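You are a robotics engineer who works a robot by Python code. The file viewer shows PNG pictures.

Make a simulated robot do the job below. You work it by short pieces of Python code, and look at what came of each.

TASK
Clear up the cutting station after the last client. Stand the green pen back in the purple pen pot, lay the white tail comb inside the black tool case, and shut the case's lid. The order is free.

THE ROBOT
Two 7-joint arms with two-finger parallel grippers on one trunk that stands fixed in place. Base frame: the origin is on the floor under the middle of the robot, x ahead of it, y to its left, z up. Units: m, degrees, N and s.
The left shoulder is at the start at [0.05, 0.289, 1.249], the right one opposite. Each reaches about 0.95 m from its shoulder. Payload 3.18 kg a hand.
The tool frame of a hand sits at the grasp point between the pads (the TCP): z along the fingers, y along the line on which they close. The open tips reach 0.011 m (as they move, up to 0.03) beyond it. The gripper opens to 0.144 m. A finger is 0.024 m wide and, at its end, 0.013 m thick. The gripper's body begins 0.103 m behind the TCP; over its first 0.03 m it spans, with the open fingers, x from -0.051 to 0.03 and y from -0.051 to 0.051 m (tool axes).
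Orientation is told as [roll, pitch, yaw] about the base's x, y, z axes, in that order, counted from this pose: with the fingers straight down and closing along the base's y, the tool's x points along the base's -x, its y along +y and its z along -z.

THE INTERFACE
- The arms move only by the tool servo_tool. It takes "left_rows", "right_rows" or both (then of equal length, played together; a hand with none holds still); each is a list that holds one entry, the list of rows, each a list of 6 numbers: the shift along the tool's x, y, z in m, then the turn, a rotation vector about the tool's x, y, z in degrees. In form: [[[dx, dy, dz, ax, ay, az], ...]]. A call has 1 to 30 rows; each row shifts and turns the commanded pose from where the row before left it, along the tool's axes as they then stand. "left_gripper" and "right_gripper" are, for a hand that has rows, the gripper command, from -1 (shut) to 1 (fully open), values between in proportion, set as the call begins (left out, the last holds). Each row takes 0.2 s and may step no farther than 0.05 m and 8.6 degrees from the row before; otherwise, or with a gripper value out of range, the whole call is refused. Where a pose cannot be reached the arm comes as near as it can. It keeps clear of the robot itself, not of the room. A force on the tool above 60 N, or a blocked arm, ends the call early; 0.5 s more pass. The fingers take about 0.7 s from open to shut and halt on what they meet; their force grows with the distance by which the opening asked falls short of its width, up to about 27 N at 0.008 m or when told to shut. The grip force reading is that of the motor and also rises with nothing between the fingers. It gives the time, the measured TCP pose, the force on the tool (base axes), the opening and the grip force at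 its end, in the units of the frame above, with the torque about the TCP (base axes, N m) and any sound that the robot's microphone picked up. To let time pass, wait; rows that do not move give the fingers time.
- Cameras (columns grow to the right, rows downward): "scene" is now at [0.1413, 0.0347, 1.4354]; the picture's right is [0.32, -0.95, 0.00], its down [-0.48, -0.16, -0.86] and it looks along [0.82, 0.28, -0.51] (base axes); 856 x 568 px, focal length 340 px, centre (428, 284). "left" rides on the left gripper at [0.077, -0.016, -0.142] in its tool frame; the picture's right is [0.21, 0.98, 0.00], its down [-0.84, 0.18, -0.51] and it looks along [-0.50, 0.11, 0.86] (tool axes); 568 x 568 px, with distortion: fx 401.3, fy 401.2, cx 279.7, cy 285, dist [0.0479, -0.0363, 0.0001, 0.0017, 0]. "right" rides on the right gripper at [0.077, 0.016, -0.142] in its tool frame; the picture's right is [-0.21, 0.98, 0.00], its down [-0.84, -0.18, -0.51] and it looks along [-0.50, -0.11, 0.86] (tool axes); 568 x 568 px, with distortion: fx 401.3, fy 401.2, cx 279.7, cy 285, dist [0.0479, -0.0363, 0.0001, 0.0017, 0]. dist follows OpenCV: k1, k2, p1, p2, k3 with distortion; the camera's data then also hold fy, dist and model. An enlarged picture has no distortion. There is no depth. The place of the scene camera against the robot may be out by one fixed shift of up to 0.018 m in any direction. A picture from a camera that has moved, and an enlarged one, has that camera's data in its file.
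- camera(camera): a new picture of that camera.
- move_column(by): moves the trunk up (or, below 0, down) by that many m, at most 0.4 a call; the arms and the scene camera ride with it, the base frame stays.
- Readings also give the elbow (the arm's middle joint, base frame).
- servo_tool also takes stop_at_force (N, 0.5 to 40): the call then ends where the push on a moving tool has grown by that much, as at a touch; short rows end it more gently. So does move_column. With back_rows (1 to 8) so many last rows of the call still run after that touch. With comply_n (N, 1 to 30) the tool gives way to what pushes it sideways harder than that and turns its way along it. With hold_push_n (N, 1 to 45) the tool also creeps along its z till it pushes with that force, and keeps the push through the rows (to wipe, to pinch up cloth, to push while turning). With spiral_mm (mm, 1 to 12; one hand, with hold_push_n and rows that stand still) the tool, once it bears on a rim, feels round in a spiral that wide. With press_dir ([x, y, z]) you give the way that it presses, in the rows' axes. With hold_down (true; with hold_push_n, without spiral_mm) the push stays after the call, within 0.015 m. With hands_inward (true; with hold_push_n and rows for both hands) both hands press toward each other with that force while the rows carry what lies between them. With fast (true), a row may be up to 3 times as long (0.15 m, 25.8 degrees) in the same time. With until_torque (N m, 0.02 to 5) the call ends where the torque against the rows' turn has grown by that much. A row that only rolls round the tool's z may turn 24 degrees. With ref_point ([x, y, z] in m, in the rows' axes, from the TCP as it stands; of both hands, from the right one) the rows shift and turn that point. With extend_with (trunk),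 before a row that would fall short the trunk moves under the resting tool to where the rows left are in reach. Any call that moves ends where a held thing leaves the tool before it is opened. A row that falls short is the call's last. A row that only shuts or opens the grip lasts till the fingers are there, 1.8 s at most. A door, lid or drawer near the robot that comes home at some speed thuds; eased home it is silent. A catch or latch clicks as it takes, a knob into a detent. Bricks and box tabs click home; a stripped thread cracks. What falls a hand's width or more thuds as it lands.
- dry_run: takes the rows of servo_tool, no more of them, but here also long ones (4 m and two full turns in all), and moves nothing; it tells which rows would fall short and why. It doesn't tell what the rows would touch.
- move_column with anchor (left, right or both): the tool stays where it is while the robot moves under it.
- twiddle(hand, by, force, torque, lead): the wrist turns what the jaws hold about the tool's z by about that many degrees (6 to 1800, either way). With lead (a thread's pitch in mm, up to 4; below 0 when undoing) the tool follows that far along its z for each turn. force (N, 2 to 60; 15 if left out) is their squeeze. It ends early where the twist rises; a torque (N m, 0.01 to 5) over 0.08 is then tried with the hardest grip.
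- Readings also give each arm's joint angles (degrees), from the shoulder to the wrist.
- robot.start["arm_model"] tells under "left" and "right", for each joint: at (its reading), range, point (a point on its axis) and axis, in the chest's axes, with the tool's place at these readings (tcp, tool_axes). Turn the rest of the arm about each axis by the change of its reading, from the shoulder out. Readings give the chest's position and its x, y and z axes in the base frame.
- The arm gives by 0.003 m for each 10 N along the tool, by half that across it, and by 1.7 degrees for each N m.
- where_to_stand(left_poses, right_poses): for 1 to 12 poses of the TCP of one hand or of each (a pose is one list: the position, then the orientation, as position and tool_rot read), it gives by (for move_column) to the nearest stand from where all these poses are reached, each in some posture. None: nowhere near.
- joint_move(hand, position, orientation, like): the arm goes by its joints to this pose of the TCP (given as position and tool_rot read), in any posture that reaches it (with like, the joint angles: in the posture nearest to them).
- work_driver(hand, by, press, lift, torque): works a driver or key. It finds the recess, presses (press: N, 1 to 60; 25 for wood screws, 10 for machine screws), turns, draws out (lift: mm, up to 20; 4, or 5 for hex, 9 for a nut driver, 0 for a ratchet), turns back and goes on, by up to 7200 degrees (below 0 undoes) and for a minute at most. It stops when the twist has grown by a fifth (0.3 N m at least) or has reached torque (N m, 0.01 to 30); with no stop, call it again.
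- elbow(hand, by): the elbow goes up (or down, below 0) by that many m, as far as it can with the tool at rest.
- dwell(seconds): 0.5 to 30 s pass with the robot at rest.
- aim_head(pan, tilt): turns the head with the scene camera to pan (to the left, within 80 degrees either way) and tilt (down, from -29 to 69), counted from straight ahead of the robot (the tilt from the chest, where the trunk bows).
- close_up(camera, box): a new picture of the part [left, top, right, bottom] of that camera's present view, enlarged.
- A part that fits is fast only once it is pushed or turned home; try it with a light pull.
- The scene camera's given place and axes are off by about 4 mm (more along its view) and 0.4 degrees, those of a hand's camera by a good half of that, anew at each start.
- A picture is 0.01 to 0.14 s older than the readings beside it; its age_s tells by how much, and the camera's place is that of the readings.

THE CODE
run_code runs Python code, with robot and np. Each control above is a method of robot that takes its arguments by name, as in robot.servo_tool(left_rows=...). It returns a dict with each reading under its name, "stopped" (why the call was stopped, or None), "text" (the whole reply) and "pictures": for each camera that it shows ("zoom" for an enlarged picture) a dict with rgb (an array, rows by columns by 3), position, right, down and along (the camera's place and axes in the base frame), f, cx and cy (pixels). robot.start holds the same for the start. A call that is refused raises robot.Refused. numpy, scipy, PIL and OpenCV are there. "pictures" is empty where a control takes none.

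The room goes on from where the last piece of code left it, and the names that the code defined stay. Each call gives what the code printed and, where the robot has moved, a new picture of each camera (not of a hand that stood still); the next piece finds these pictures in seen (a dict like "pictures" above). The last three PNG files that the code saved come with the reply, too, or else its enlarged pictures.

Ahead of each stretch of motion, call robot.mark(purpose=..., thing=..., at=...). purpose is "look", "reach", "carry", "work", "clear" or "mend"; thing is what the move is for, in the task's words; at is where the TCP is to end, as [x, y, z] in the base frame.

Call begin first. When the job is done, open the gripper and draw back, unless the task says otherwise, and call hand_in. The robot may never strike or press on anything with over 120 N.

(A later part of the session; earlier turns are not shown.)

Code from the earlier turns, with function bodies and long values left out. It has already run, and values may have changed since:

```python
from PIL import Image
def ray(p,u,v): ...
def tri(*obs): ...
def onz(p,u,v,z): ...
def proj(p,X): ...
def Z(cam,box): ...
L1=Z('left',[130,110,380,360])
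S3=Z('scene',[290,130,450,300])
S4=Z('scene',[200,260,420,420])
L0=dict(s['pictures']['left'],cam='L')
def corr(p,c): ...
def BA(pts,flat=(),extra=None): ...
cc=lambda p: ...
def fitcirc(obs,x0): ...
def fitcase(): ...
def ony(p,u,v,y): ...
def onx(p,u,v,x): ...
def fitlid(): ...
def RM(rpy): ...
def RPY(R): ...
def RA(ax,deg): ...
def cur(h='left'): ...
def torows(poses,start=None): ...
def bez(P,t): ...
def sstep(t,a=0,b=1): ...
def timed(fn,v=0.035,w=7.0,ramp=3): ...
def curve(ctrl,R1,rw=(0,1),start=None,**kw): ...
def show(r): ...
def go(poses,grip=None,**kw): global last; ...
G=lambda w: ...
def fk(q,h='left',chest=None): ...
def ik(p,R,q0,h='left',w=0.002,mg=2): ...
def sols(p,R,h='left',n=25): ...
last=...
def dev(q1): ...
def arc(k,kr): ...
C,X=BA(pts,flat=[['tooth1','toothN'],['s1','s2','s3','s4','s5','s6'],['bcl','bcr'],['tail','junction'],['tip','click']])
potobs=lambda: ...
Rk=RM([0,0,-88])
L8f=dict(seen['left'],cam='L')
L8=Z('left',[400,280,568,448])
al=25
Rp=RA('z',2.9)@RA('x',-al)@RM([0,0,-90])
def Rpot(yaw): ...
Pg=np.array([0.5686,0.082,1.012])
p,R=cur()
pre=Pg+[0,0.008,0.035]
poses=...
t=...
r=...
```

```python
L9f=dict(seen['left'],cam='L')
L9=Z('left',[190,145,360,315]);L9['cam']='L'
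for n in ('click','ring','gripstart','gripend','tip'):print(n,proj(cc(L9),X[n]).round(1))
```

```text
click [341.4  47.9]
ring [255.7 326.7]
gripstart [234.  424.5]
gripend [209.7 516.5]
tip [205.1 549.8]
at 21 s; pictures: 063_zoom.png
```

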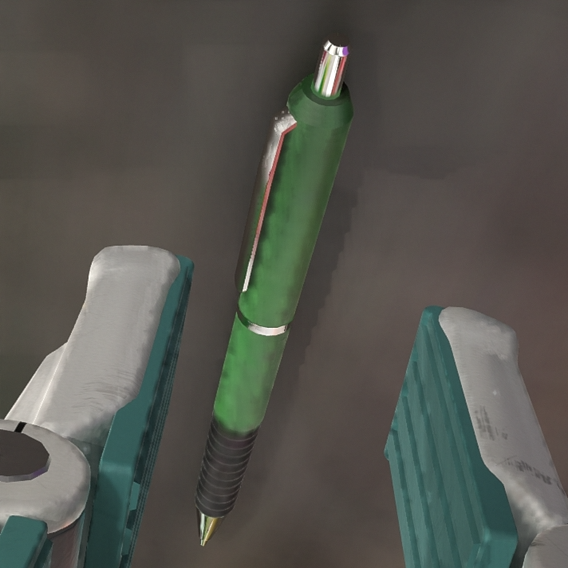

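```python
print(onz(cc(L9),337,47,0.985),onz(cc(L9),263,322,0.985),onz(cc(L9),203,546,0.985))
Pg=np.array([0.5683,0.082,1.0113])
robot.mark(purpose='reach',thing='green pen',at=list(map(float,Pg)))
r=go(curve([Pg+[0,0,0.012],Pg],Rp,v=0.005,ramp=1),stop_at_force=2.5)
L10=Z('left',[200,170,370,340]);L10['cam']='L'
S10=Z('scene',[430,335,550,415]);S10['cam']='S'
```

```text
[0.5661 0.1067 0.985 ] [0.5691 0.0462 0.985 ] [ 0.5731 -0.0327  0.985 ]
stopped None
clock 23.1
left_position [0.5674, 0.0823, 1.0127]
left_tool_rot [0.0, -25.3, -86.8]
left_ft_force [0.7, -0.1, 0.7]
left_torque [0.0, 0.0, 0.03]
left_opening 0.0319
left_grip_force 0.1
left_joint angles [72.2, 31.1, -66.6, 94.6, -122.9, 98.7, 122.0]
left_elbow [0.3641, 0.4524, 1.1617]
chest position [0.0292, -0.0005, 1.2489]
  * left joints allow a turn about the tool's z of [300.0, -70.0]
at 23 s; pictures: scene, left, 065_zoom.png, 066_zoom.png
```

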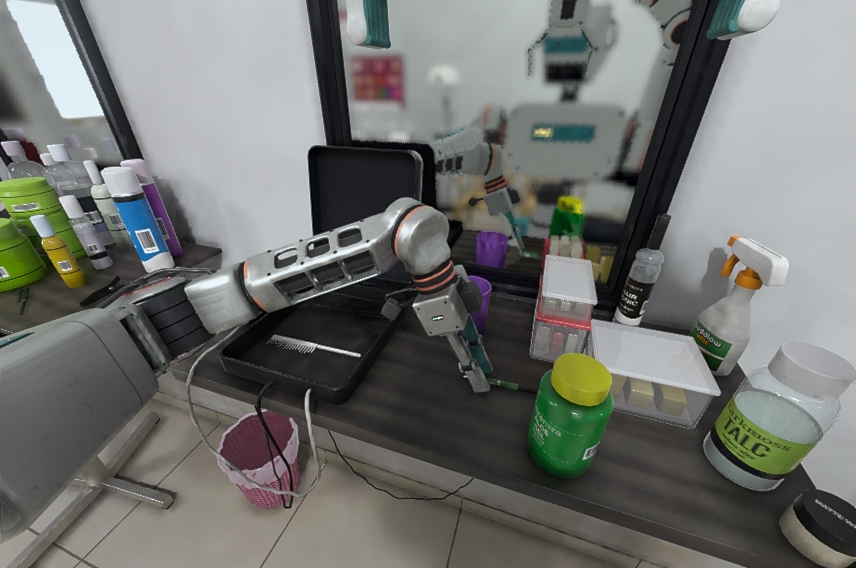

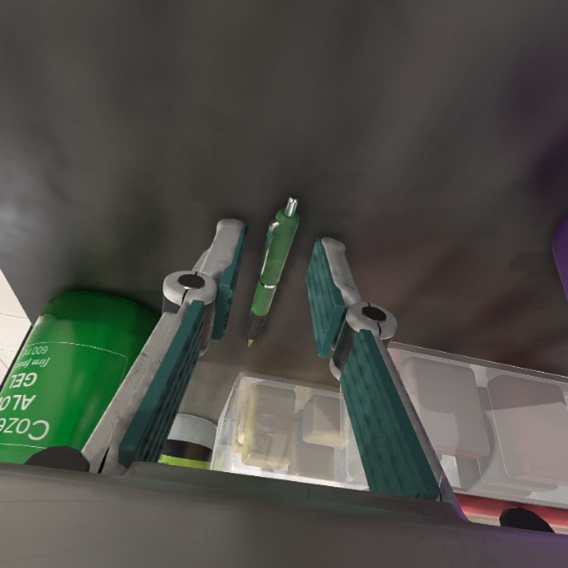

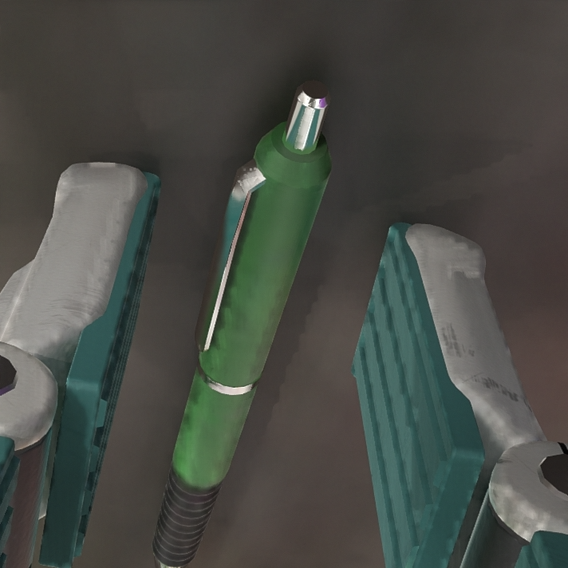

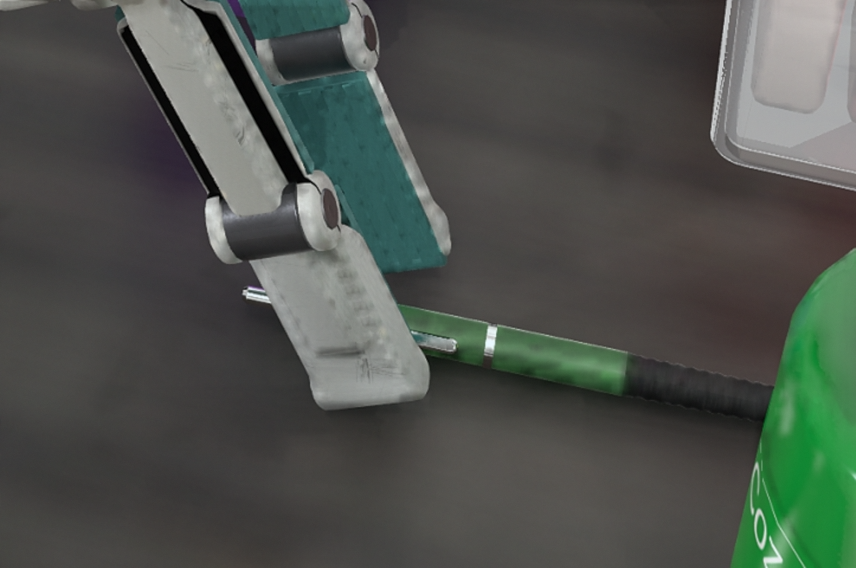

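```python
p,R=cur()
r=go([(p+[0.0003,0,-0.0011],R)]*5,grip=-1)
L11=Z('left',[200,180,370,350]);L11['cam']='L'
S11=Z('scene',[430,335,550,415]);S11['cam']='S'
```

```text
stopped None
clock 24.1
left_position [0.5686, 0.082, 1.0107]
left_tool_rot [0.2, -25.5, -87.3]
left_ft_force [1.4, 0.4, 0.8]
left_torque [-0.06, -0.02, 0.0]
left_opening 0.0112
left_grip_force 26.8
left_joint angles [72.1, 31.2, -66.6, 94.4, -122.8, 98.6, 121.4]
left_elbow [0.3641, 0.4524, 1.1617]
chest position [0.0291, -0.0005, 1.2489]
  * left_mean force [0.67, 0.0, 1.14]
  * right_mean force [-0.04, 0.01, -0.29]
  * left joints allow a turn about the tool's z of [300.0, -70.0]
at 24 s; pictures: scene, left, 069_zoom.png, 070_zoom.png
```

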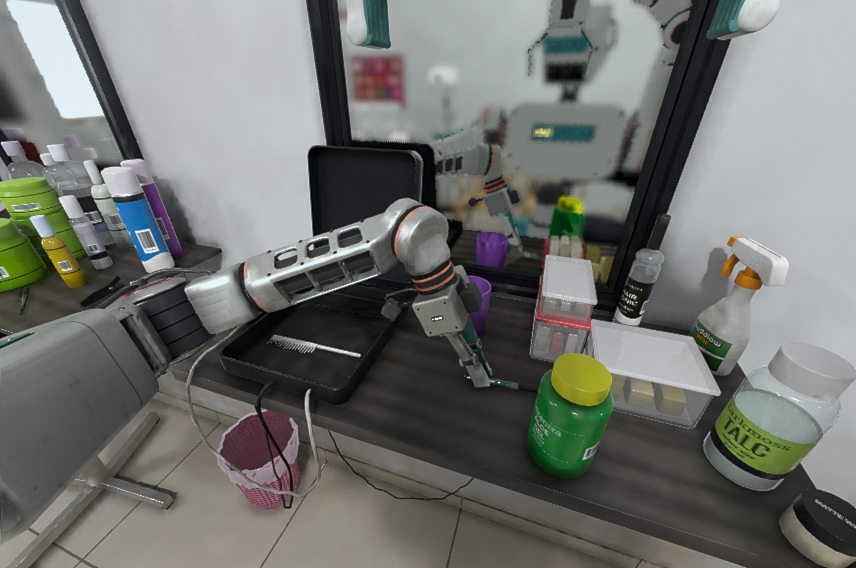

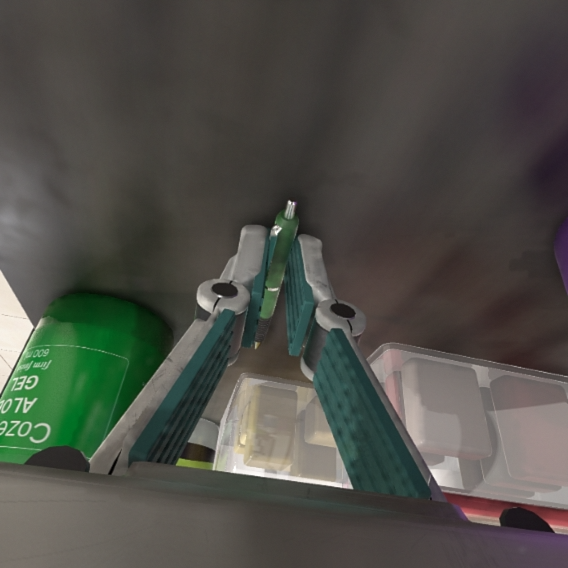

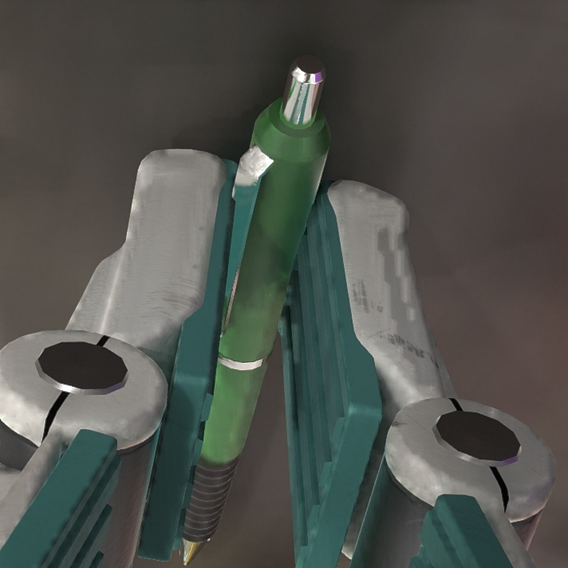

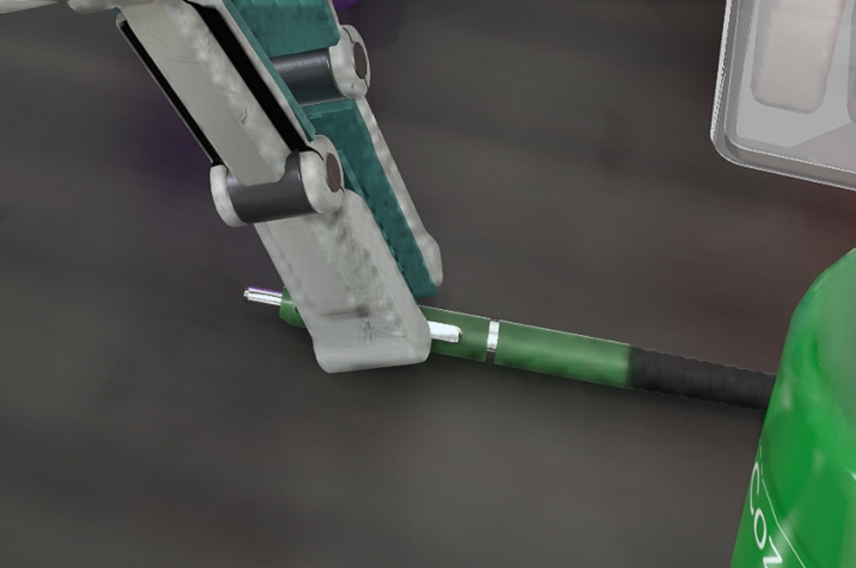

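```python
p,R=cur()
tipT=R.T@(np.array([0.574,-0.036,0.985])-p);clkT=R.T@(np.array([0.5674,0.106,0.985])-p);print(tipT,clkT)
pot=np.array([0.7096,0.1336])
Rq=Rpot(-5)
Ph=np.r_[pot,1.10]-Rq@tipT;print(Ph,Rq@(tipT-clkT))
poses=curve([p+[0,0.005,0.09],[0.575,0.12,1.20],[0.63,0.136,1.245],Ph],Rq,rw=(0.08,0.95),v=0.03,w=7,ramp=3)
for q,Q in poses:print(q.round(3),'tip',(q+Q@tipT).round(3),'wrist',(q-0.25*Q[:,2]).round(2),'cam',(q+Q@[0.077,-0.016,-0.142]).round(2))
print(len(poses),robot.dry_run(left_rows=[torows(poses+[(Ph-[0,0,0.118],Rq)])])['text'])
qq=np.array(last['left_joint angles'])
for q,Q in poses[::4]+[(Ph,Rq),(Ph-[0,0,0.118],Rq)]:
    qq,e=ik(q,Q,qq);print(qq.round(0),fk(qq)[2][3].round(2))
```

```text
[-0.09555229 -0.00042304  0.07404884] [ 0.03275316 -0.00011297  0.01285099]
[0.68293594 0.13550815 1.21789418] [ 0.00126217  0.00020082 -0.14214755]
[0.569 0.082 1.016] tip [ 0.574 -0.036  0.99 ] wrist [0.56 0.19 1.24] cam [0.55 0.21 1.11]
[0.569 0.084 1.031] tip [ 0.574 -0.034  1.005] wrist [0.56 0.19 1.26] cam [0.55 0.21 1.13]
[0.569 0.087 1.055] tip [ 0.574 -0.031  1.029] wrist [0.56 0.19 1.28] cam [0.55 0.22 1.15]
[0.571 0.091 1.084] tip [ 0.571 -0.025  1.051] wrist [0.56 0.18 1.32] cam [0.55 0.22 1.19]
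[0.574 0.096 1.103] tip [ 0.567 -0.018  1.062] wrist [0.55 0.17 1.34] cam [0.55 0.21 1.21]
[0.576 0.099 1.119] tip [ 0.565 -0.011  1.069] wrist [0.54 0.16 1.36] cam [0.56 0.21 1.23]
[0.579 0.102 1.132] tip [ 0.563 -0.003  1.074] wrist [0.53 0.15 1.37] cam [0.56 0.21 1.25]
[0.582 0.105 1.143] tip [0.563 0.005 1.077] wrist [0.52 0.14 1.38] cam [0.56 0.2  1.27]
[0.585 0.108 1.153] tip [0.564 0.014 1.08 ] wrist [0.51 0.14 1.39] cam [0.56 0.2  1.29]
[0.588 0.11  1.163] tip [0.566 0.024 1.081] wrist [0.5  0.13 1.39] cam [0.56 0.19 1.3 ]
[0.592 0.113 1.171] tip [0.57  0.034 1.083] wrist [0.49 0.12 1.4 ] cam [0.56 0.19 1.31]
[0.595 0.116 1.179] tip [0.574 0.044 1.084] wrist [0.47 0.12 1.4 ] cam [0.56 0.19 1.32]
[0.6   0.118 1.187] tip [0.58  0.054 1.086] wrist [0.46 0.12 1.4 ] cam [0.56 0.18 1.33]
[0.604 0.12  1.194] tip [0.588 0.065 1.088] wrist [0.45 0.12 1.39] cam [0.56 0.18 1.34]
[0.609 0.122 1.2  ] tip [0.597 0.076 1.09 ] wrist [0.44 0.12 1.39] cam [0.56 0.17 1.35]
[0.615 0.125 1.207] tip [0.607 0.086 1.092] wrist [0.44 0.12 1.38] cam [0.56 0.17 1.35]
[0.621 0.127 1.212] tip [0.619 0.097 1.095] wrist [0.43 0.12 1.37] cam [0.56 0.16 1.36]
[0.628 0.129 1.217] tip [0.632 0.107 1.098] wrist [0.43 0.13 1.37] cam [0.56 0.16 1.36]
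[0.636 0.131 1.221] tip [0.648 0.116 1.102] wrist [0.43 0.14 1.35] cam [0.56 0.16 1.36]
[0.648 0.133 1.224] tip [0.667 0.125 1.105] wrist [0.43 0.14 1.34] cam [0.56 0.16 1.36]
[0.664 0.135 1.224] tip [0.69  0.132 1.106] wrist [0.44 0.15 1.33] cam [0.57 0.16 1.35]
[0.678 0.136 1.22 ] tip [0.705 0.134 1.102] wrist [0.45 0.16 1.33] cam [0.58 0.16 1.35]
[0.683 0.136 1.218] tip [0.71  0.134 1.1  ] wrist [0.46 0.16 1.32] cam [0.59 0.16 1.35]
23 left hand would fall short: row 24 (row 24: joint 3, 5 at its end (1 is at the shoulder); short by 0.031 m and 1.0 degrees; another posture of the arm reaches the last pose; with extend_with the robot looks for a place from which the rows are in reach)
[  73.   31.  -66.   94. -123.   99.  121.] [0.36 0.45 1.16]
[  86.   30.  -70.   95. -123.  108.  112.] [0.38 0.45 1.24]
[  99.   29.  -80.   99. -130.  111.   97.] [0.38 0.44 1.31]
[ 108.   29.  -88.  106. -139.  108.   85.] [0.37 0.44 1.35]
[ 114.   31.  -96.  114. -149.  100.   75.] [0.35 0.45 1.38]
[ 122.   33. -113.  117. -158.   78.   75.] [0.33 0.46 1.41]
[ 120.   33. -114.  114. -159.   76.   74.] [0.33 0.46 1.4 ]
[ 130.   12. -145.  113. -162.   59.  114.] [0.34 0.35 1.46]
at 24 s; pictures: scene
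```

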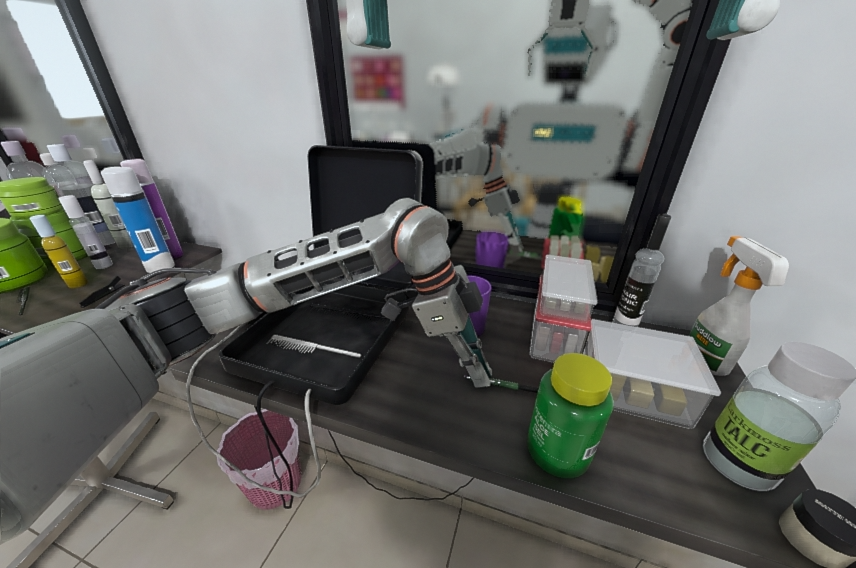

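```python
def Rpot2(yaw,lean): return RA('z',yaw-90)@RA('x',90-al-lean)@RM([0,0,-90])
p,R=cur()
for yaw,lean in ((-20,0),(-35,0),(-50,0),(-20,10),(-35,10),(-50,10)):
    Rq=Rpot2(yaw,lean);dq=Rq@(clkT-tipT);dq/=np.linalg.norm(dq)
    rimP=np.r_[pot,1.08];Ph=rimP+dq*0.02-Rq@tipT;Pe=rimP-dq*0.1/dq[2]-Rq@tipT
    poses=curve([p+[0,0.005,0.09],[0.585,0.13,1.19],[0.65,0.15,1.24],Ph],Rq,rw=(0.08,0.97),v=0.03,w=7.5,ramp=3)
    print(yaw,lean,len(poses),robot.dry_run(left_rows=[torows(poses+[(Pe,Rq)])])['text'][:120])
    qq=np.array(last['left_joint angles'])
    for q,Q in poses[::4]+[(Ph,Rq),(Pe,Rq)]:
        qq,e=ik(q,Q,qq)
    print('   ',qq.round(0),fk(qq)[2][3].round(2),'wrist to right finger',min(np.linalg.norm(q-0.25*Q[:,2]-[0.34,0.13,1.44]) for q,Q in poses).round(3))
```

```text
-20 0 23 left hand would fall short: row 24 (row 24: joint 5 at its end (1 is at the shoulder); short by 0.05 m and 0.0 degrees; 
    [  95.   45. -101.  113. -162.   55.   60.] [0.33 0.52 1.27] wrist to right finger 0.133
-35 0 24 every row is in reach
    [  77.   50.  -81.  110. -147.   41.   33.] [0.3  0.55 1.2 ] wrist to right finger 0.154
-50 0 26 every row is in reach
    [  69.   50.  -68.   99. -106.   38.  -17.] [0.29 0.55 1.17] wrist to right finger 0.177
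-20 10 23 every row is in reach
    [  90.   42.  -90.  110. -155.   66.   45.] [0.34 0.51 1.25] wrist to right finger 0.15
-35 10 24 every row is in reach
    [  82.   47.  -80.  105. -135.   53.   19.] [0.32 0.53 1.22] wrist to right finger 0.169
-50 10 26 every row is in reach
    [  75.   46.  -70.   96. -110.   53.  -18.] [0.32 0.53 1.19] wrist to right finger 0.191
at 24 s; pictures: scene
```

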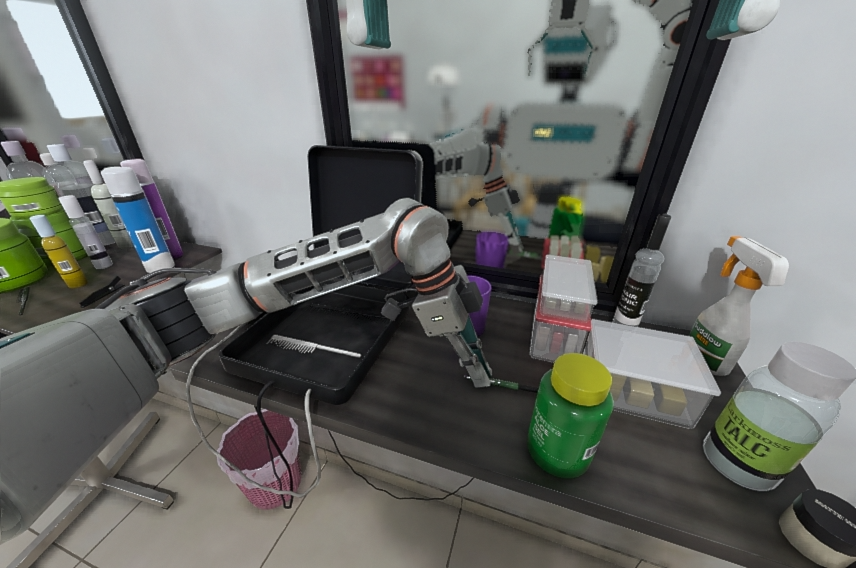

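```python
Rq=Rpot2(-35,10);dq=Rq@(clkT-tipT);dq/=np.linalg.norm(dq)
rimP=np.r_[pot,1.08];Ph=rimP+dq*0.02-Rq@tipT;Pe=rimP-dq*0.096/dq[2]-Rq@tipT
poses=curve([p+[0,0.005,0.09],[0.585,0.13,1.19],[0.655,0.15,1.25],Ph],Rq,rw=(0.08,0.97),v=0.03,w=7.5,ramp=3)
for q,Q in poses[-9:]:print(q.round(3),'tip',(q+Q@tipT).round(3))
robot.mark(purpose='carry',thing='green pen',at=list(map(float,Pe)))
r=go(poses)
L12=Z('left',[170,180,400,410]);L12['cam']='L'
S12=Z('scene',[370,170,590,340]);S12['cam']='S'
R12=Z('right',[310,290,450,430]);R12['cam']='R'
```

```text
[0.629 0.132 1.203] tip [0.592 0.088 1.097]
[0.636 0.134 1.209] tip [0.603 0.098 1.098]
[0.643 0.136 1.215] tip [0.616 0.108 1.1  ]
[0.651 0.138 1.219] tip [0.631 0.117 1.102]
[0.661 0.139 1.224] tip [0.649 0.124 1.104]
[0.673 0.139 1.227] tip [0.669 0.131 1.106]
[0.689 0.138 1.227] tip [0.692 0.134 1.106]
[0.703 0.136 1.223] tip [0.708 0.133 1.102]
[0.707 0.135 1.22 ] tip [0.712 0.132 1.1  ]
stopped None
clock 29.4
left_position [0.7064, 0.1334, 1.2204]
left_tool_rot [-0.6, 55.0, 144.5]
left_ft_force [-0.8, -0.2, -0.6]
left_torque [-0.02, 0.0, -0.05]
left_opening 0.0097
left_grip_force 26.8
left_joint angles [94.5, 42.0, -77.8, 99.0, -125.0, 63.5, 10.6]
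left_elbow [0.3404, 0.5116, 1.2789]
chest position [0.0292, -0.0003, 1.2488]
  * left joints allow a turn about the tool's z of [200.0, -190.0]
at 29 s; pictures: scene, left, 082_zoom.png, 083_zoom.png, 084_zoom.png
```

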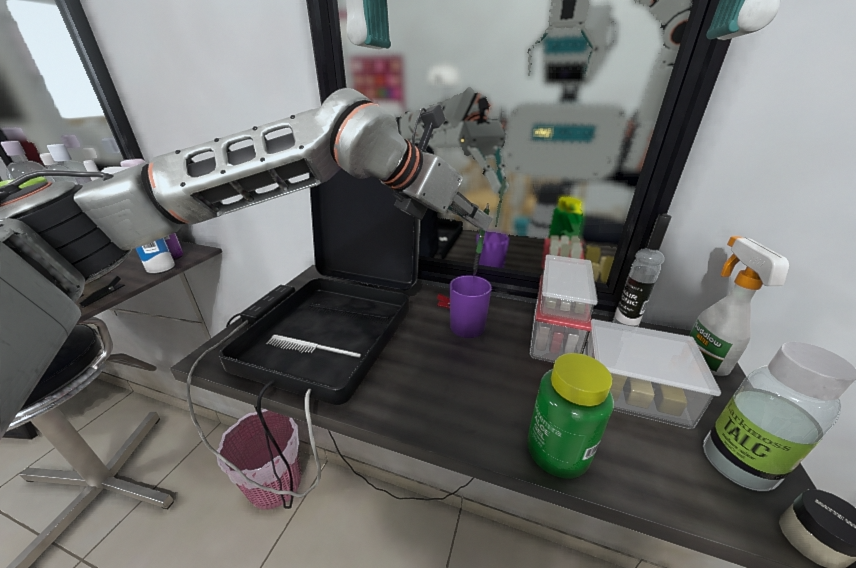

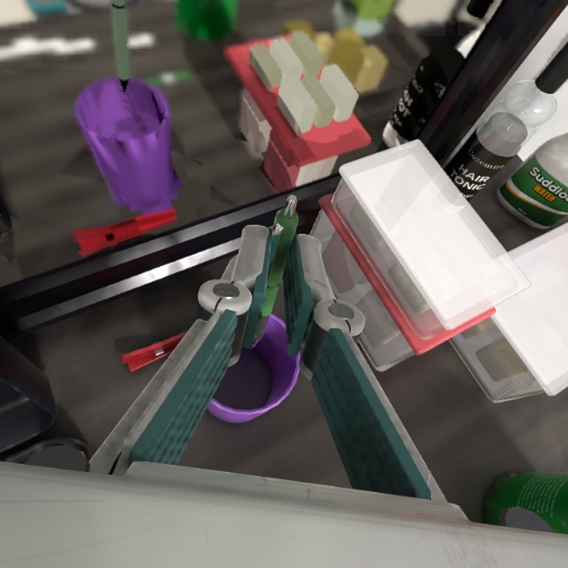

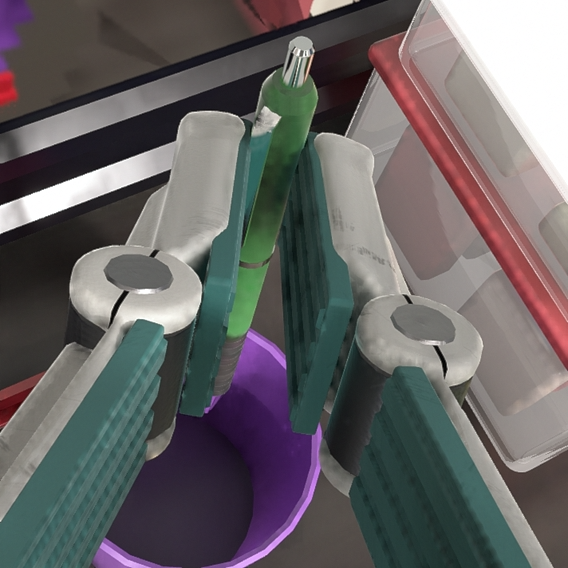

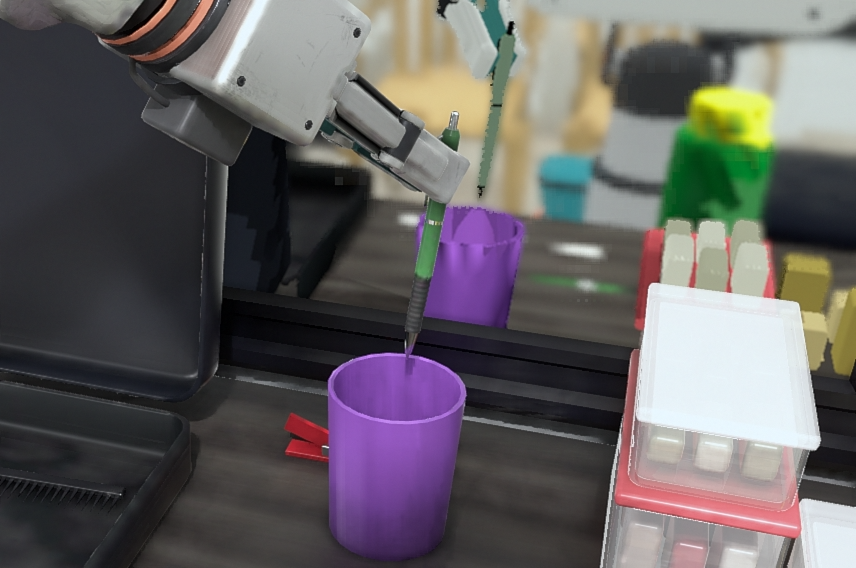

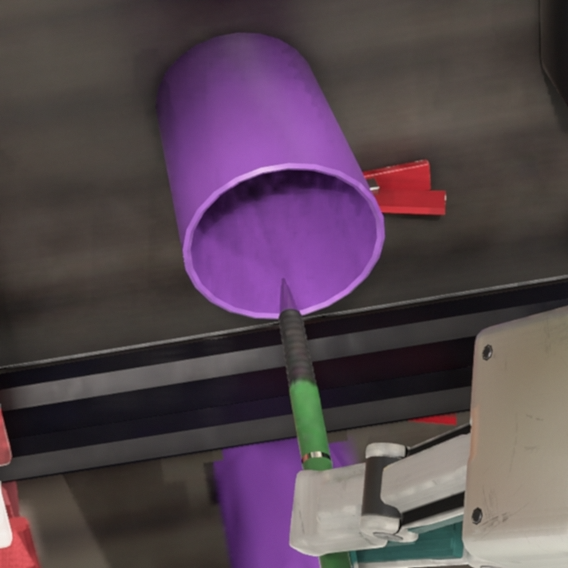

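```python
p,R=cur()
tp,e=tri((cc(S12),407,360),(cc(R12),283,277));print('tip',tp,e,'pred',p+R@tipT)
L12f=dict(seen['left'],cam='L')
print(fitcirc(potobs()+[(cc(L12),[(255,331),(321,455),(290,535),(100,560)])],[.7,.15,1.07,.04]))
assert np.linalg.norm(tp[:2]-pot)<0.012
Pm=p-dq*(tp[2]-0.994)/dq[2]
r=go(curve([Pm],R,v=0.022,ramp=2))
p,R=cur()
r=go([(p-dq*d,R) for d in np.linspace(0,0.011,7)[1:]],stop_at_force=1.5)
S13=Z('scene',[400,230,560,345]);S13['cam']='S'
R13=Z('right',[310,290,450,430]);R13['cam']='R'
```

```text
tip [0.7101 0.1293 1.0984] [0.0001, 0.0001] pred [0.71185344 0.13098218 1.09966035]
(array([0.7094, 0.1331, 1.0802, 0.0399]), np.float64(2.53))
stopped None
clock 31.4
left_position [0.6923, 0.1426, 1.1171]
left_tool_rot [-0.6, 55.0, 144.5]
left_ft_force [0.2, 0.2, -0.7]
left_torque [-0.03, 0.01, 0.01]
left_opening 0.0097
left_grip_force 26.9
left_joint angles [83.2, 46.0, -79.2, 105.4, -134.6, 55.6, 17.9]
left_elbow [0.324, 0.5303, 1.2241]
chest position [0.0292, -0.0005, 1.2489]
  * left joints allow a turn about the tool's z of [270.0, -190.0]
stopped stopped in row 6 (left hand): the force on the tool changed by as much as was asked; the commanded pose now lies on the row's line, as far along as the tool got
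clock 33.2
left_position [0.692, 0.1445, 1.1079]
left_tool_rot [-0.6, 55.0, 144.5]
left_ft_force [0.0, -0.1, 0.6]
left_torque [-0.01, -0.02, 0.01]
left_opening 0.0097
left_grip_force 26.2
left_joint angles [82.2, 46.3, -79.2, 105.7, -135.5, 55.0, 18.4]
left_elbow [0.3208, 0.5285, 1.2163]
chest position [0.0291, -0.0005, 1.2488]
  * left joints allow a turn about the tool's z of [270.0, -190.0]
  * stopped in row 6 (left hand) the force on the tool changed by as much as was asked; the commanded pose now lies on the row's line, as far along as the tool got
at 33 s; pictures: scene, left, 088_zoom.png, 089_zoom.png
```

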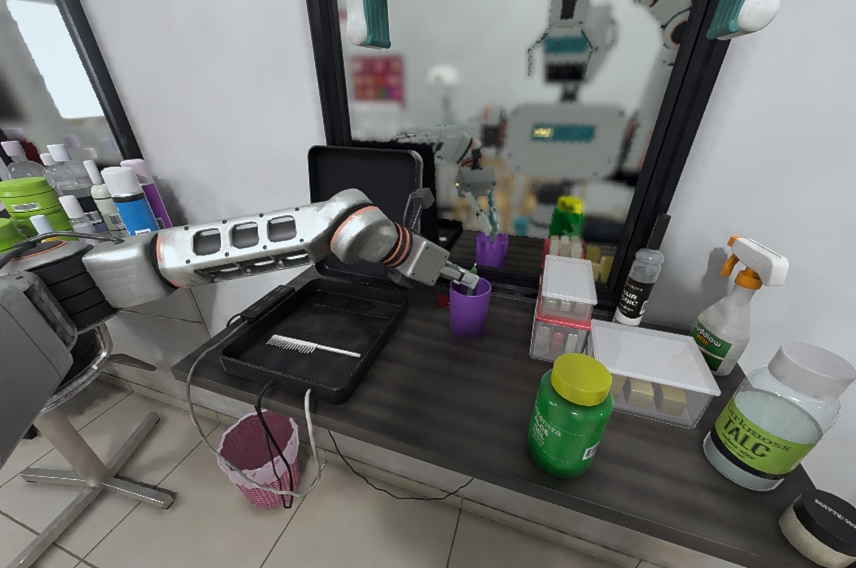

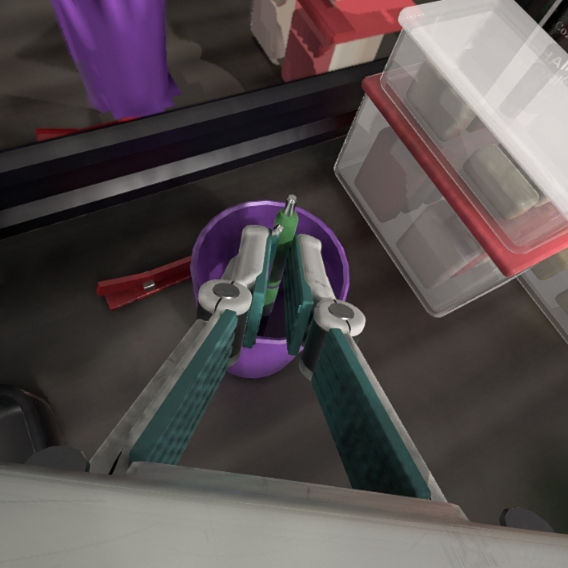

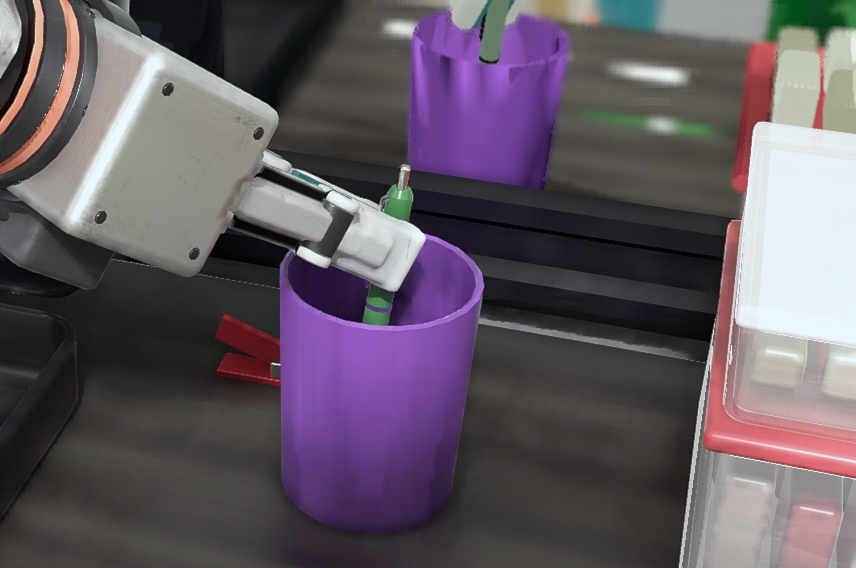

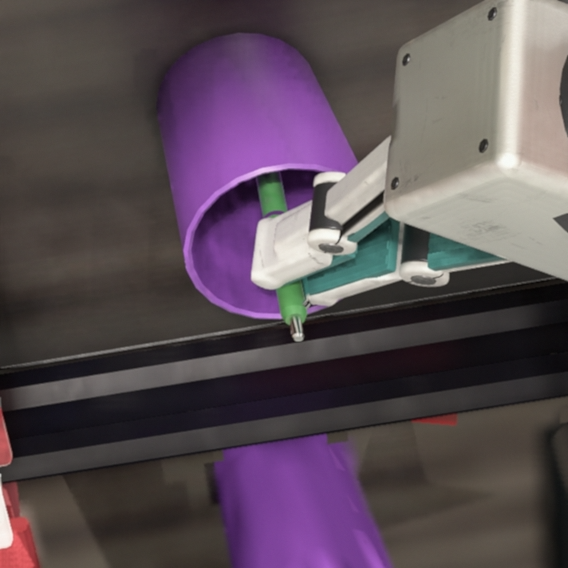

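```python
p,R=cur()
robot.mark(purpose='clear',thing='green pen',at=list(map(float,p)))
r=go([(p,R)],grip=G(0.03))
L13f=dict(r['pictures']['left'],cam='L') if 'left' in r['pictures'] else None
S14=Z('scene',[400,230,560,345]);S14['cam']='S'
# mirror plane from the frame's foot and the red clip's mirror image
print('frame foot',onz(cc(L12f),20,332,0.979),onz(cc(L12f),200,285,0.979))
print('clip real',onz(cc(L12f),122,358,1.0),'mirror',onz(cc(L12f),76,243,1.0))
print('pot mirror',onz(cc(L12f),123,107,1.08))
print('wall',onz(cc(S3),240,451,0.979),onz(cc(L0),334,383,0.979))
```

```text
stopped None
clock 33.9
left_position [0.6919, 0.1444, 1.1077]
left_tool_rot [-0.6, 55.0, 144.5]
left_ft_force [-0.5, 0.9, 0.2]
left_torque [0.05, 0.01, -0.01]
left_opening 0.0298
left_grip_force 0.0
left_joint angles [82.2, 46.3, -79.2, 105.7, -135.5, 55.0, 18.5]
left_elbow [0.3208, 0.5285, 1.2163]
chest position [0.0292, -0.0005, 1.2488]
  * left_mean force [0.29, 0.05, 0.15]
  * right_mean force [-0.12, -0.03, 0.1]
  * left joints allow a turn about the tool's z of [270.0, -190.0]
frame foot [0.8406 0.2877 0.979 ] [0.8187 0.1219 0.979 ]
clip real [0.7727 0.2149 1.    ] mirror [0.8984 0.2151 1.    ]
pot mirror [0.9667 0.1303 1.08  ]
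wall [0.8435 0.6074 0.979 ] [0.8408 0.6129 0.979 ]
at 34 s; pictures: scene, left, 092_zoom.png
```

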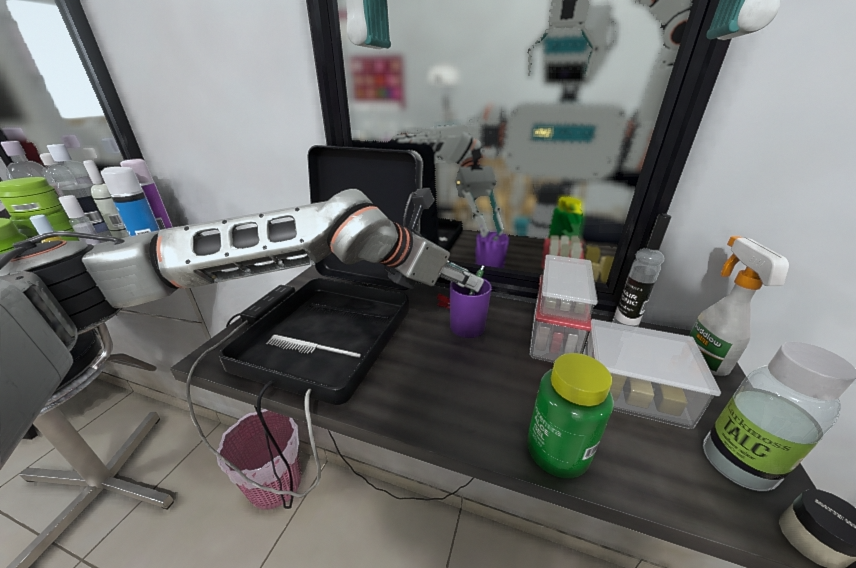

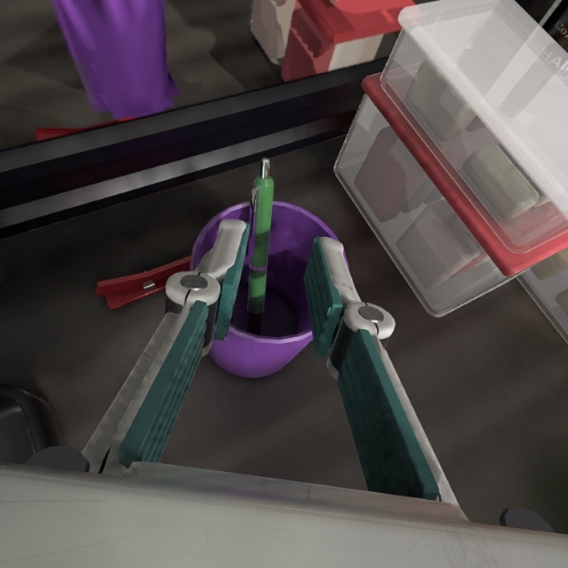

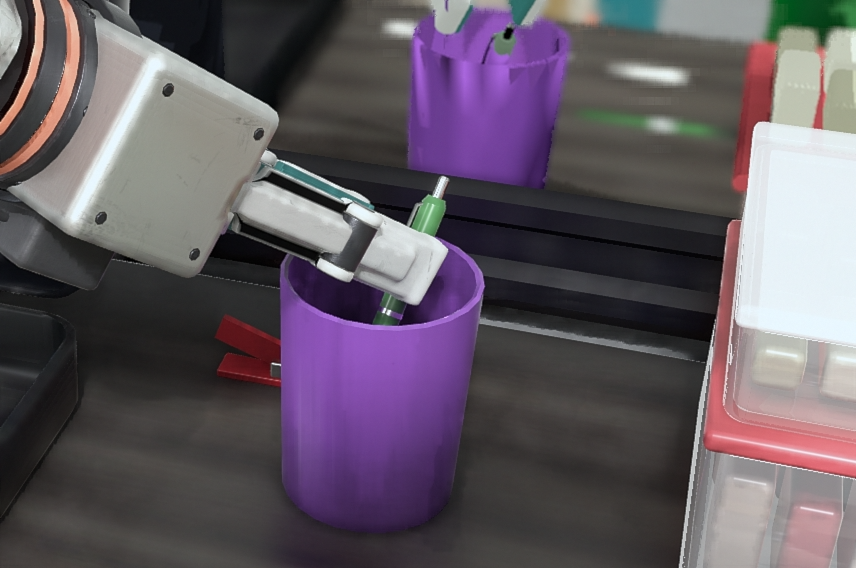

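```python
H=np.array([0.7337,1.018]);rl=0.2935;dl=0.029;yl=0.385;g=0.056
def Rl(phi,beta=0,side=-90): return RA('y',-(90-phi))@RA('x',-beta)@RM([0,0,side])
def AB(th):
    t=np.radians(th);A=H+rl*np.array([-np.cos(t),np.sin(t)]);return A,A+dl*np.array([np.sin(t),np.cos(t)])
def ax2(phi):
    f=np.radians(phi);return np.array([np.cos(f),-np.sin(f)]),np.array([np.sin(f),np.cos(f)])
v3=lambda a,y=None:np.array([a[0],yl if y is None else y,a[1]])
A,B=AB(99.6);print(A,B)
zt,yt=ax2(55)
Pst=v3(B+0.007*zt-0.03*zt-(g/2-0.003)*yt);Ppre=v3(B-0.03*zt-0.03*zt-(g/2-0.003)*yt);print(Pst,Ppre)
p,R=cur()
for side in (-90,90):
  for bend in (0,20):
    poses=curve([p-0.07*R[:,2]+[0,0,0.02],[0.61,0.24,1.27],[0.68,0.385,1.40],Ppre],Rl(55,0,side),rw=(0.15,0.92),v=0.036,w=7.5,ramp=3)
    ex=[(Pst,Rl(55,0,side))]
    for th in (80,60,40,20,4):
        k=(100-th)/96;phi=55-10*k;a,b=AB(th);z_,y_=ax2(phi)
        ex.append((v3((a+b)/2-0.005*z_),Rl(phi,bend*k,side)))
    ex.append((ex[-1][0]+[-0.04,0,0.0],ex[-1][1]))
    print(side,bend,len(poses),robot.dry_run(left_rows=[torows(poses+ex)])['text'][:150])
    qq=np.array(last['left_joint angles'])
    for q,Q in poses[::3]:qq,e=ik(q,Q,qq)
    for q,Q in ex:
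        qq,e=ik(q,Q,qq);print('   ',qq.round(0),round(e,1),fk(qq)[2][3].round(2))
```

```text
[0.78264663 1.30738984] [0.81124051 1.30255354]
[0.77756945 0.385      1.30705463] [0.75634712 0.385      1.33736325]
-90 0 22 left hand would fall short: row 27, 28, 29 (row 27: joint 4 at its end (1 is at the shoulder); short by 0.013 m and 1.0 degrees; the last pose is in r
    [ 106.   34.  -73.   56. -140.  105.   76.] 0.0 [0.35 0.47 1.35]
    [ 106.   48.  -71.   82. -140.  111.   86.] 0.0 [0.3  0.54 1.33]
    [ 103.   62.  -68.  108. -139.  113.   97.] 0.0 [0.24 0.6  1.3 ]
    [  97.   76.  -66.  130. -136.  106.  109.] 0.0 [0.17 0.63 1.27]
    [  96.   87.  -78.  142. -135.   91.  119.] 13.2 [0.1  0.65 1.26]
    [  79.   93.  -77.  142. -136.   74.  123.] 35.6 [0.06 0.65 1.25]
    [  79.   99.  -77.  142. -122.   70.  114.] 56.3 [0.02 0.65 1.26]
-90 20 22 left hand would fall short: row 29 (row 29: joint 4 at its end (1 is at the shoulder); short by 0.026 m and 0.0 degrees; the last pose is in reach wit
    [ 106.   34.  -73.   56. -140.  105.   76.] 0.0 [0.35 0.47 1.35]
    [ 104.   49.  -68.   81. -137.  109.   84.] 0.0 [0.3  0.54 1.33]
    [  98.   65.  -62.  106. -130.  106.   94.] 0.0 [0.23 0.6  1.29]
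    [  91.   82.  -62.  126. -118.   89.  105.] 0.0 [0.13 0.64 1.26]
    [  87.   99.  -74.  139. -113.   64.  111.] 0.0 [0.02 0.65 1.26]
    [  81.  105.  -88.  142. -117.   43.  114.] 0.0 [-0.01  0.65  1.26]
    [  76.  111.  -84.  142. -100.   39.   99.] 16.7 [-0.05  0.64  1.28]
90 0 17 left hand would fall short: row 22, 23, 24 (row 22: joint 4 at its end (1 is at the shoulder); short by 0.013 m and 1.0 degrees; the last pose is in r
    [ 116.   35.  -94.   56. -119.   93.  -97.] 0.0 [0.33 0.47 1.39]
    [ 121.   49.  -94.   82. -122.   97.  -86.] 0.0 [0.28 0.54 1.38]
    [ 123.   63.  -93.  108. -126.  100.  -75.] 0.0 [0.21 0.6  1.35]
    [ 121.   77.  -93.  130. -130.   98.  -66.] 0.0 [0.15 0.64 1.31]
    [  98.   87.  -80.  142. -135.   91.  -61.] 13.2 [0.1  0.65 1.26]
    [  79.   93.  -78.  142. -136.   74.  -57.] 35.5 [0.06 0.65 1.25]
    [  80.   99.  -77.  142. -122.   70.  -66.] 56.2 [0.02 0.65 1.26]
90 20 17 left hand would fall short: row 24 (row 24: joint 4 at its end (1 is at the shoulder); short by 0.026 m and 0.0 degrees; the last pose is in reach wit
    [ 116.   35.  -94.   56. -119.   93.  -97.] 0.0 [0.33 0.47 1.39]
    [ 119.   50.  -92.   81. -119.   95.  -88.] 0.0 [0.27 0.55 1.37]
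    [ 119.   67.  -89.  106. -117.   94.  -79.] 0.0 [0.2  0.61 1.33]
    [ 117.   83.  -89.  126. -115.   85.  -73.] 0.0 [0.12 0.65 1.28]
    [ 112.   98.  -97.  139. -115.   69.  -71.] 0.0 [0.03 0.65 1.24]
    [ 107.  106. -110.  142. -119.   51.  -71.] 0.0 [-0.02  0.65  1.22]
    [  78.  111.  -86.  142. -100.   40.  -81.] 16.6 [-0.05  0.64  1.27]
at 34 s; pictures: scene
```

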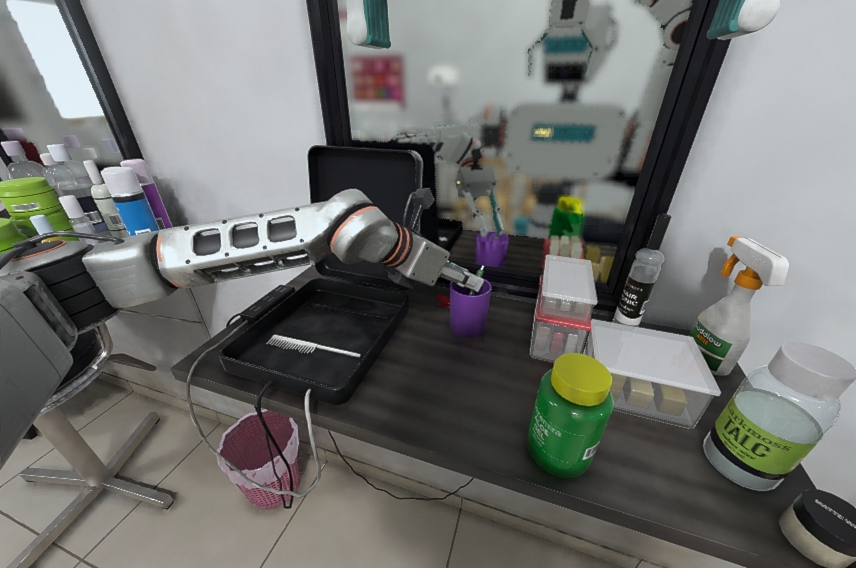

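```python
yl=0.395;side=90
Pst=v3(B+0.007*zt-0.03*zt-(g/2-0.003)*yt);Ppre=v3(B-0.03*zt-0.03*zt-(g/2-0.003)*yt)
def handpts(gp):
    P=[]
    for sx in (-.012,.012):
        for sy in (-1,1):
            P+=[[sx,sy*gp/2,.03],[sx,sy*(gp/2+.013),.03],[sx,sy*gp/2,0],[sx,sy*(gp/2+.025),-.015]]
    for x in (-.051,.03):
        for y in (-.051,.051):P+=[[x,y,-.103],[x,y,-.16]]
    P+=[[.1,-.016,-.12],[.07,-.04,-.12],[.07,.01,-.12]]
    return np.array(P)
def liddist(q,Q,th=99.6,gp=g):
    W=q+handpts(gp)@Q.T;t=np.radians(th);d=W[:,[0,2]]-H
    u=d@[-np.cos(t),np.sin(t)];n=d@[np.sin(t),np.cos(t)]
    e=np.c_[np.abs(u-rl/2)-rl/2,np.abs(n-dl/2)-dl/2,np.abs(W[:,1]-0.392)-0.127]
    return (np.linalg.norm(np.maximum(e,0),axis=1)+np.minimum(e.max(1),0)).min(),W[:,0].max(),W[:,2].min()
p,R=cur()
P1=p-0.045*R[:,2]+[0,0,0.015]
pa=curve([P1],R,v=0.025,ramp=1)
poses=curve([P1-0.04*R[:,2]+[0,0,0.02],[0.62,0.25,1.28],[0.68,yl,1.40],Ppre],Rl(55,0,side),rw=(0.0,0.92),v=0.036,w=7.5,ramp=2,start=(P1,R))
for q,Q in pa+poses:print(q.round(3),np.round(liddist(q,Q),3))
ex=[(Pst,Rl(55,0,side))]
for th in (80,60,40,20,3):
    k=(100-th)/97;phi=55-5*k;a,b=AB(th);z_,y_=ax2(phi)
    ex.append((v3((a+b)/2-0.005*z_),Rl(phi,25*k,side)))
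ex.append((ex[-1][0]+[-0.025,0,0.0],ex[-1][1]));ex.append((ex[-1][0]+[0,0.02,0.1],ex[-1][1]))
t=robot.dry_run(left_rows=[torows(pa+poses+ex)])['text'];print(t)
if t.startswith('every') and min(liddist(q,Q)[0] for q,Q in poses)>0.014:
    robot.mark(purpose='clear',thing='green pen',at=list(map(float,P1)))
    r=go(pa)
    robot.mark(purpose='reach',thing="black tool case's lid",at=list(map(float,Pst)))
    r=go(poses,grip=G(g))
```

```text
[0.687 0.148 1.115] [0.079 0.736 1.087]
[0.677 0.155 1.128] [0.082 0.726 1.101]
[0.667 0.162 1.142] [0.086 0.716 1.114]
[0.662 0.165 1.149] [0.088 0.711 1.121]
[0.658 0.169 1.155] [0.091 0.707 1.128]
[0.649 0.181 1.176] [0.09  0.699 1.146]
[0.643 0.199 1.202] [0.087 0.694 1.167]
[0.642 0.216 1.224] [0.084 0.693 1.185]
[0.642 0.235 1.244] [0.08  0.694 1.202]
[0.645 0.253 1.264] [0.077 0.697 1.219]
[0.65  0.273 1.283] [0.076 0.702 1.236]
[0.657 0.294 1.302] [0.072 0.709 1.253]
[0.667 0.317 1.32 ] [0.065 0.718 1.271]
[0.681 0.342 1.337] [0.058 0.732 1.288]
[0.7   0.366 1.35 ] [0.052 0.752 1.301]
[0.727 0.387 1.352] [0.039 0.778 1.304]
[0.749 0.395 1.342] [0.027 0.8   1.294]
[0.756 0.395 1.337] [0.023 0.807 1.289]
every row is in reach
stopped None
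clock 35.3
left_position [0.6608, 0.1642, 1.149]
left_tool_rot [-0.6, 55.0, 144.6]
left_ft_force [-0.1, 0.6, -0.4]
left_torque [0.01, -0.02, 0.0]
left_opening 0.0298
left_grip_force 0.1
left_joint angles [85.6, 51.5, -77.3, 112.0, -132.2, 59.3, 17.0]
left_elbow [0.3002, 0.5536, 1.2372]
chest position [0.0292, -0.0005, 1.2488]
  * left joints allow a turn about the tool's z of [250.0, -190.0]
stopped None
clock 38.5
left_position [0.7558, 0.3951, 1.3394]
left_tool_rot [-34.6, -0.4, 90.0]
left_ft_force [0.4, -0.5, -0.4]
left_torque [-0.02, 0.01, 0.02]
left_opening 0.056
left_grip_force 0.2
left_joint angles [121.1, 36.5, -97.3, 56.9, -116.8, 96.7, -99.2]
left_elbow [0.3168, 0.48, 1.4071]
chest position [0.0292, -0.0005, 1.2488]
  * left joints allow a turn about the tool's z of [70.0, -290.0]
at 39 s; pictures: scene, left
```

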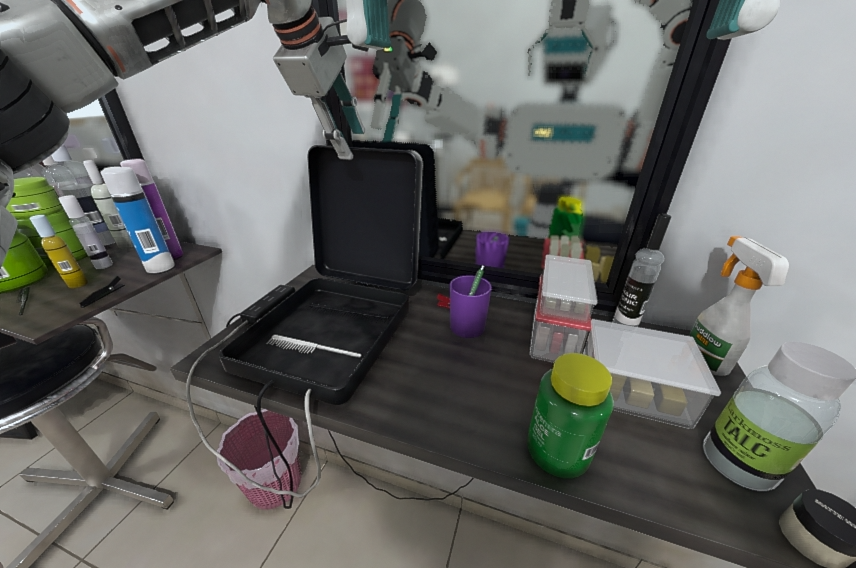

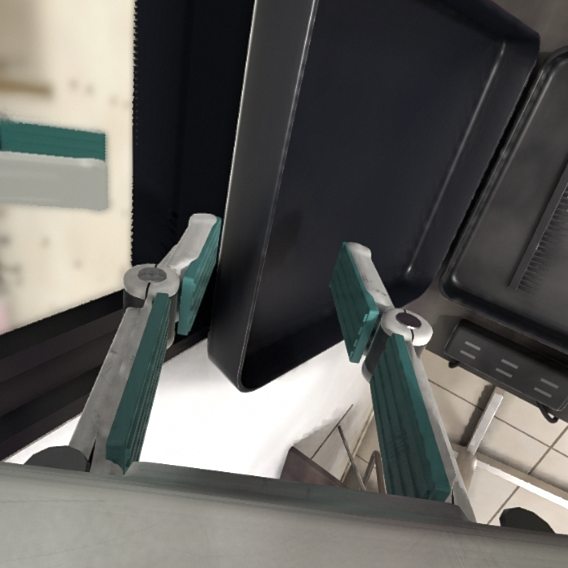

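```python
L15f=dict(seen['left'],cam='L')
L15=Z('left',[90,40,330,280]);L15['cam']='L'
L16=Z('left',[370,20,568,330]);L16['cam']='L'
S15=Z('scene',[300,95,440,190]);S15['cam']='S'
def bright(p,name,gm=0.55): Image.fromarray((255*(p['rgb']/255.)**gm).astype(np.uint8)).save(name)
bright(L15,'a.png');bright(L16,'b.png');bright(S15,'c.png')
```

```text
at 39 s; pictures: a.png, b.png, c.png
```

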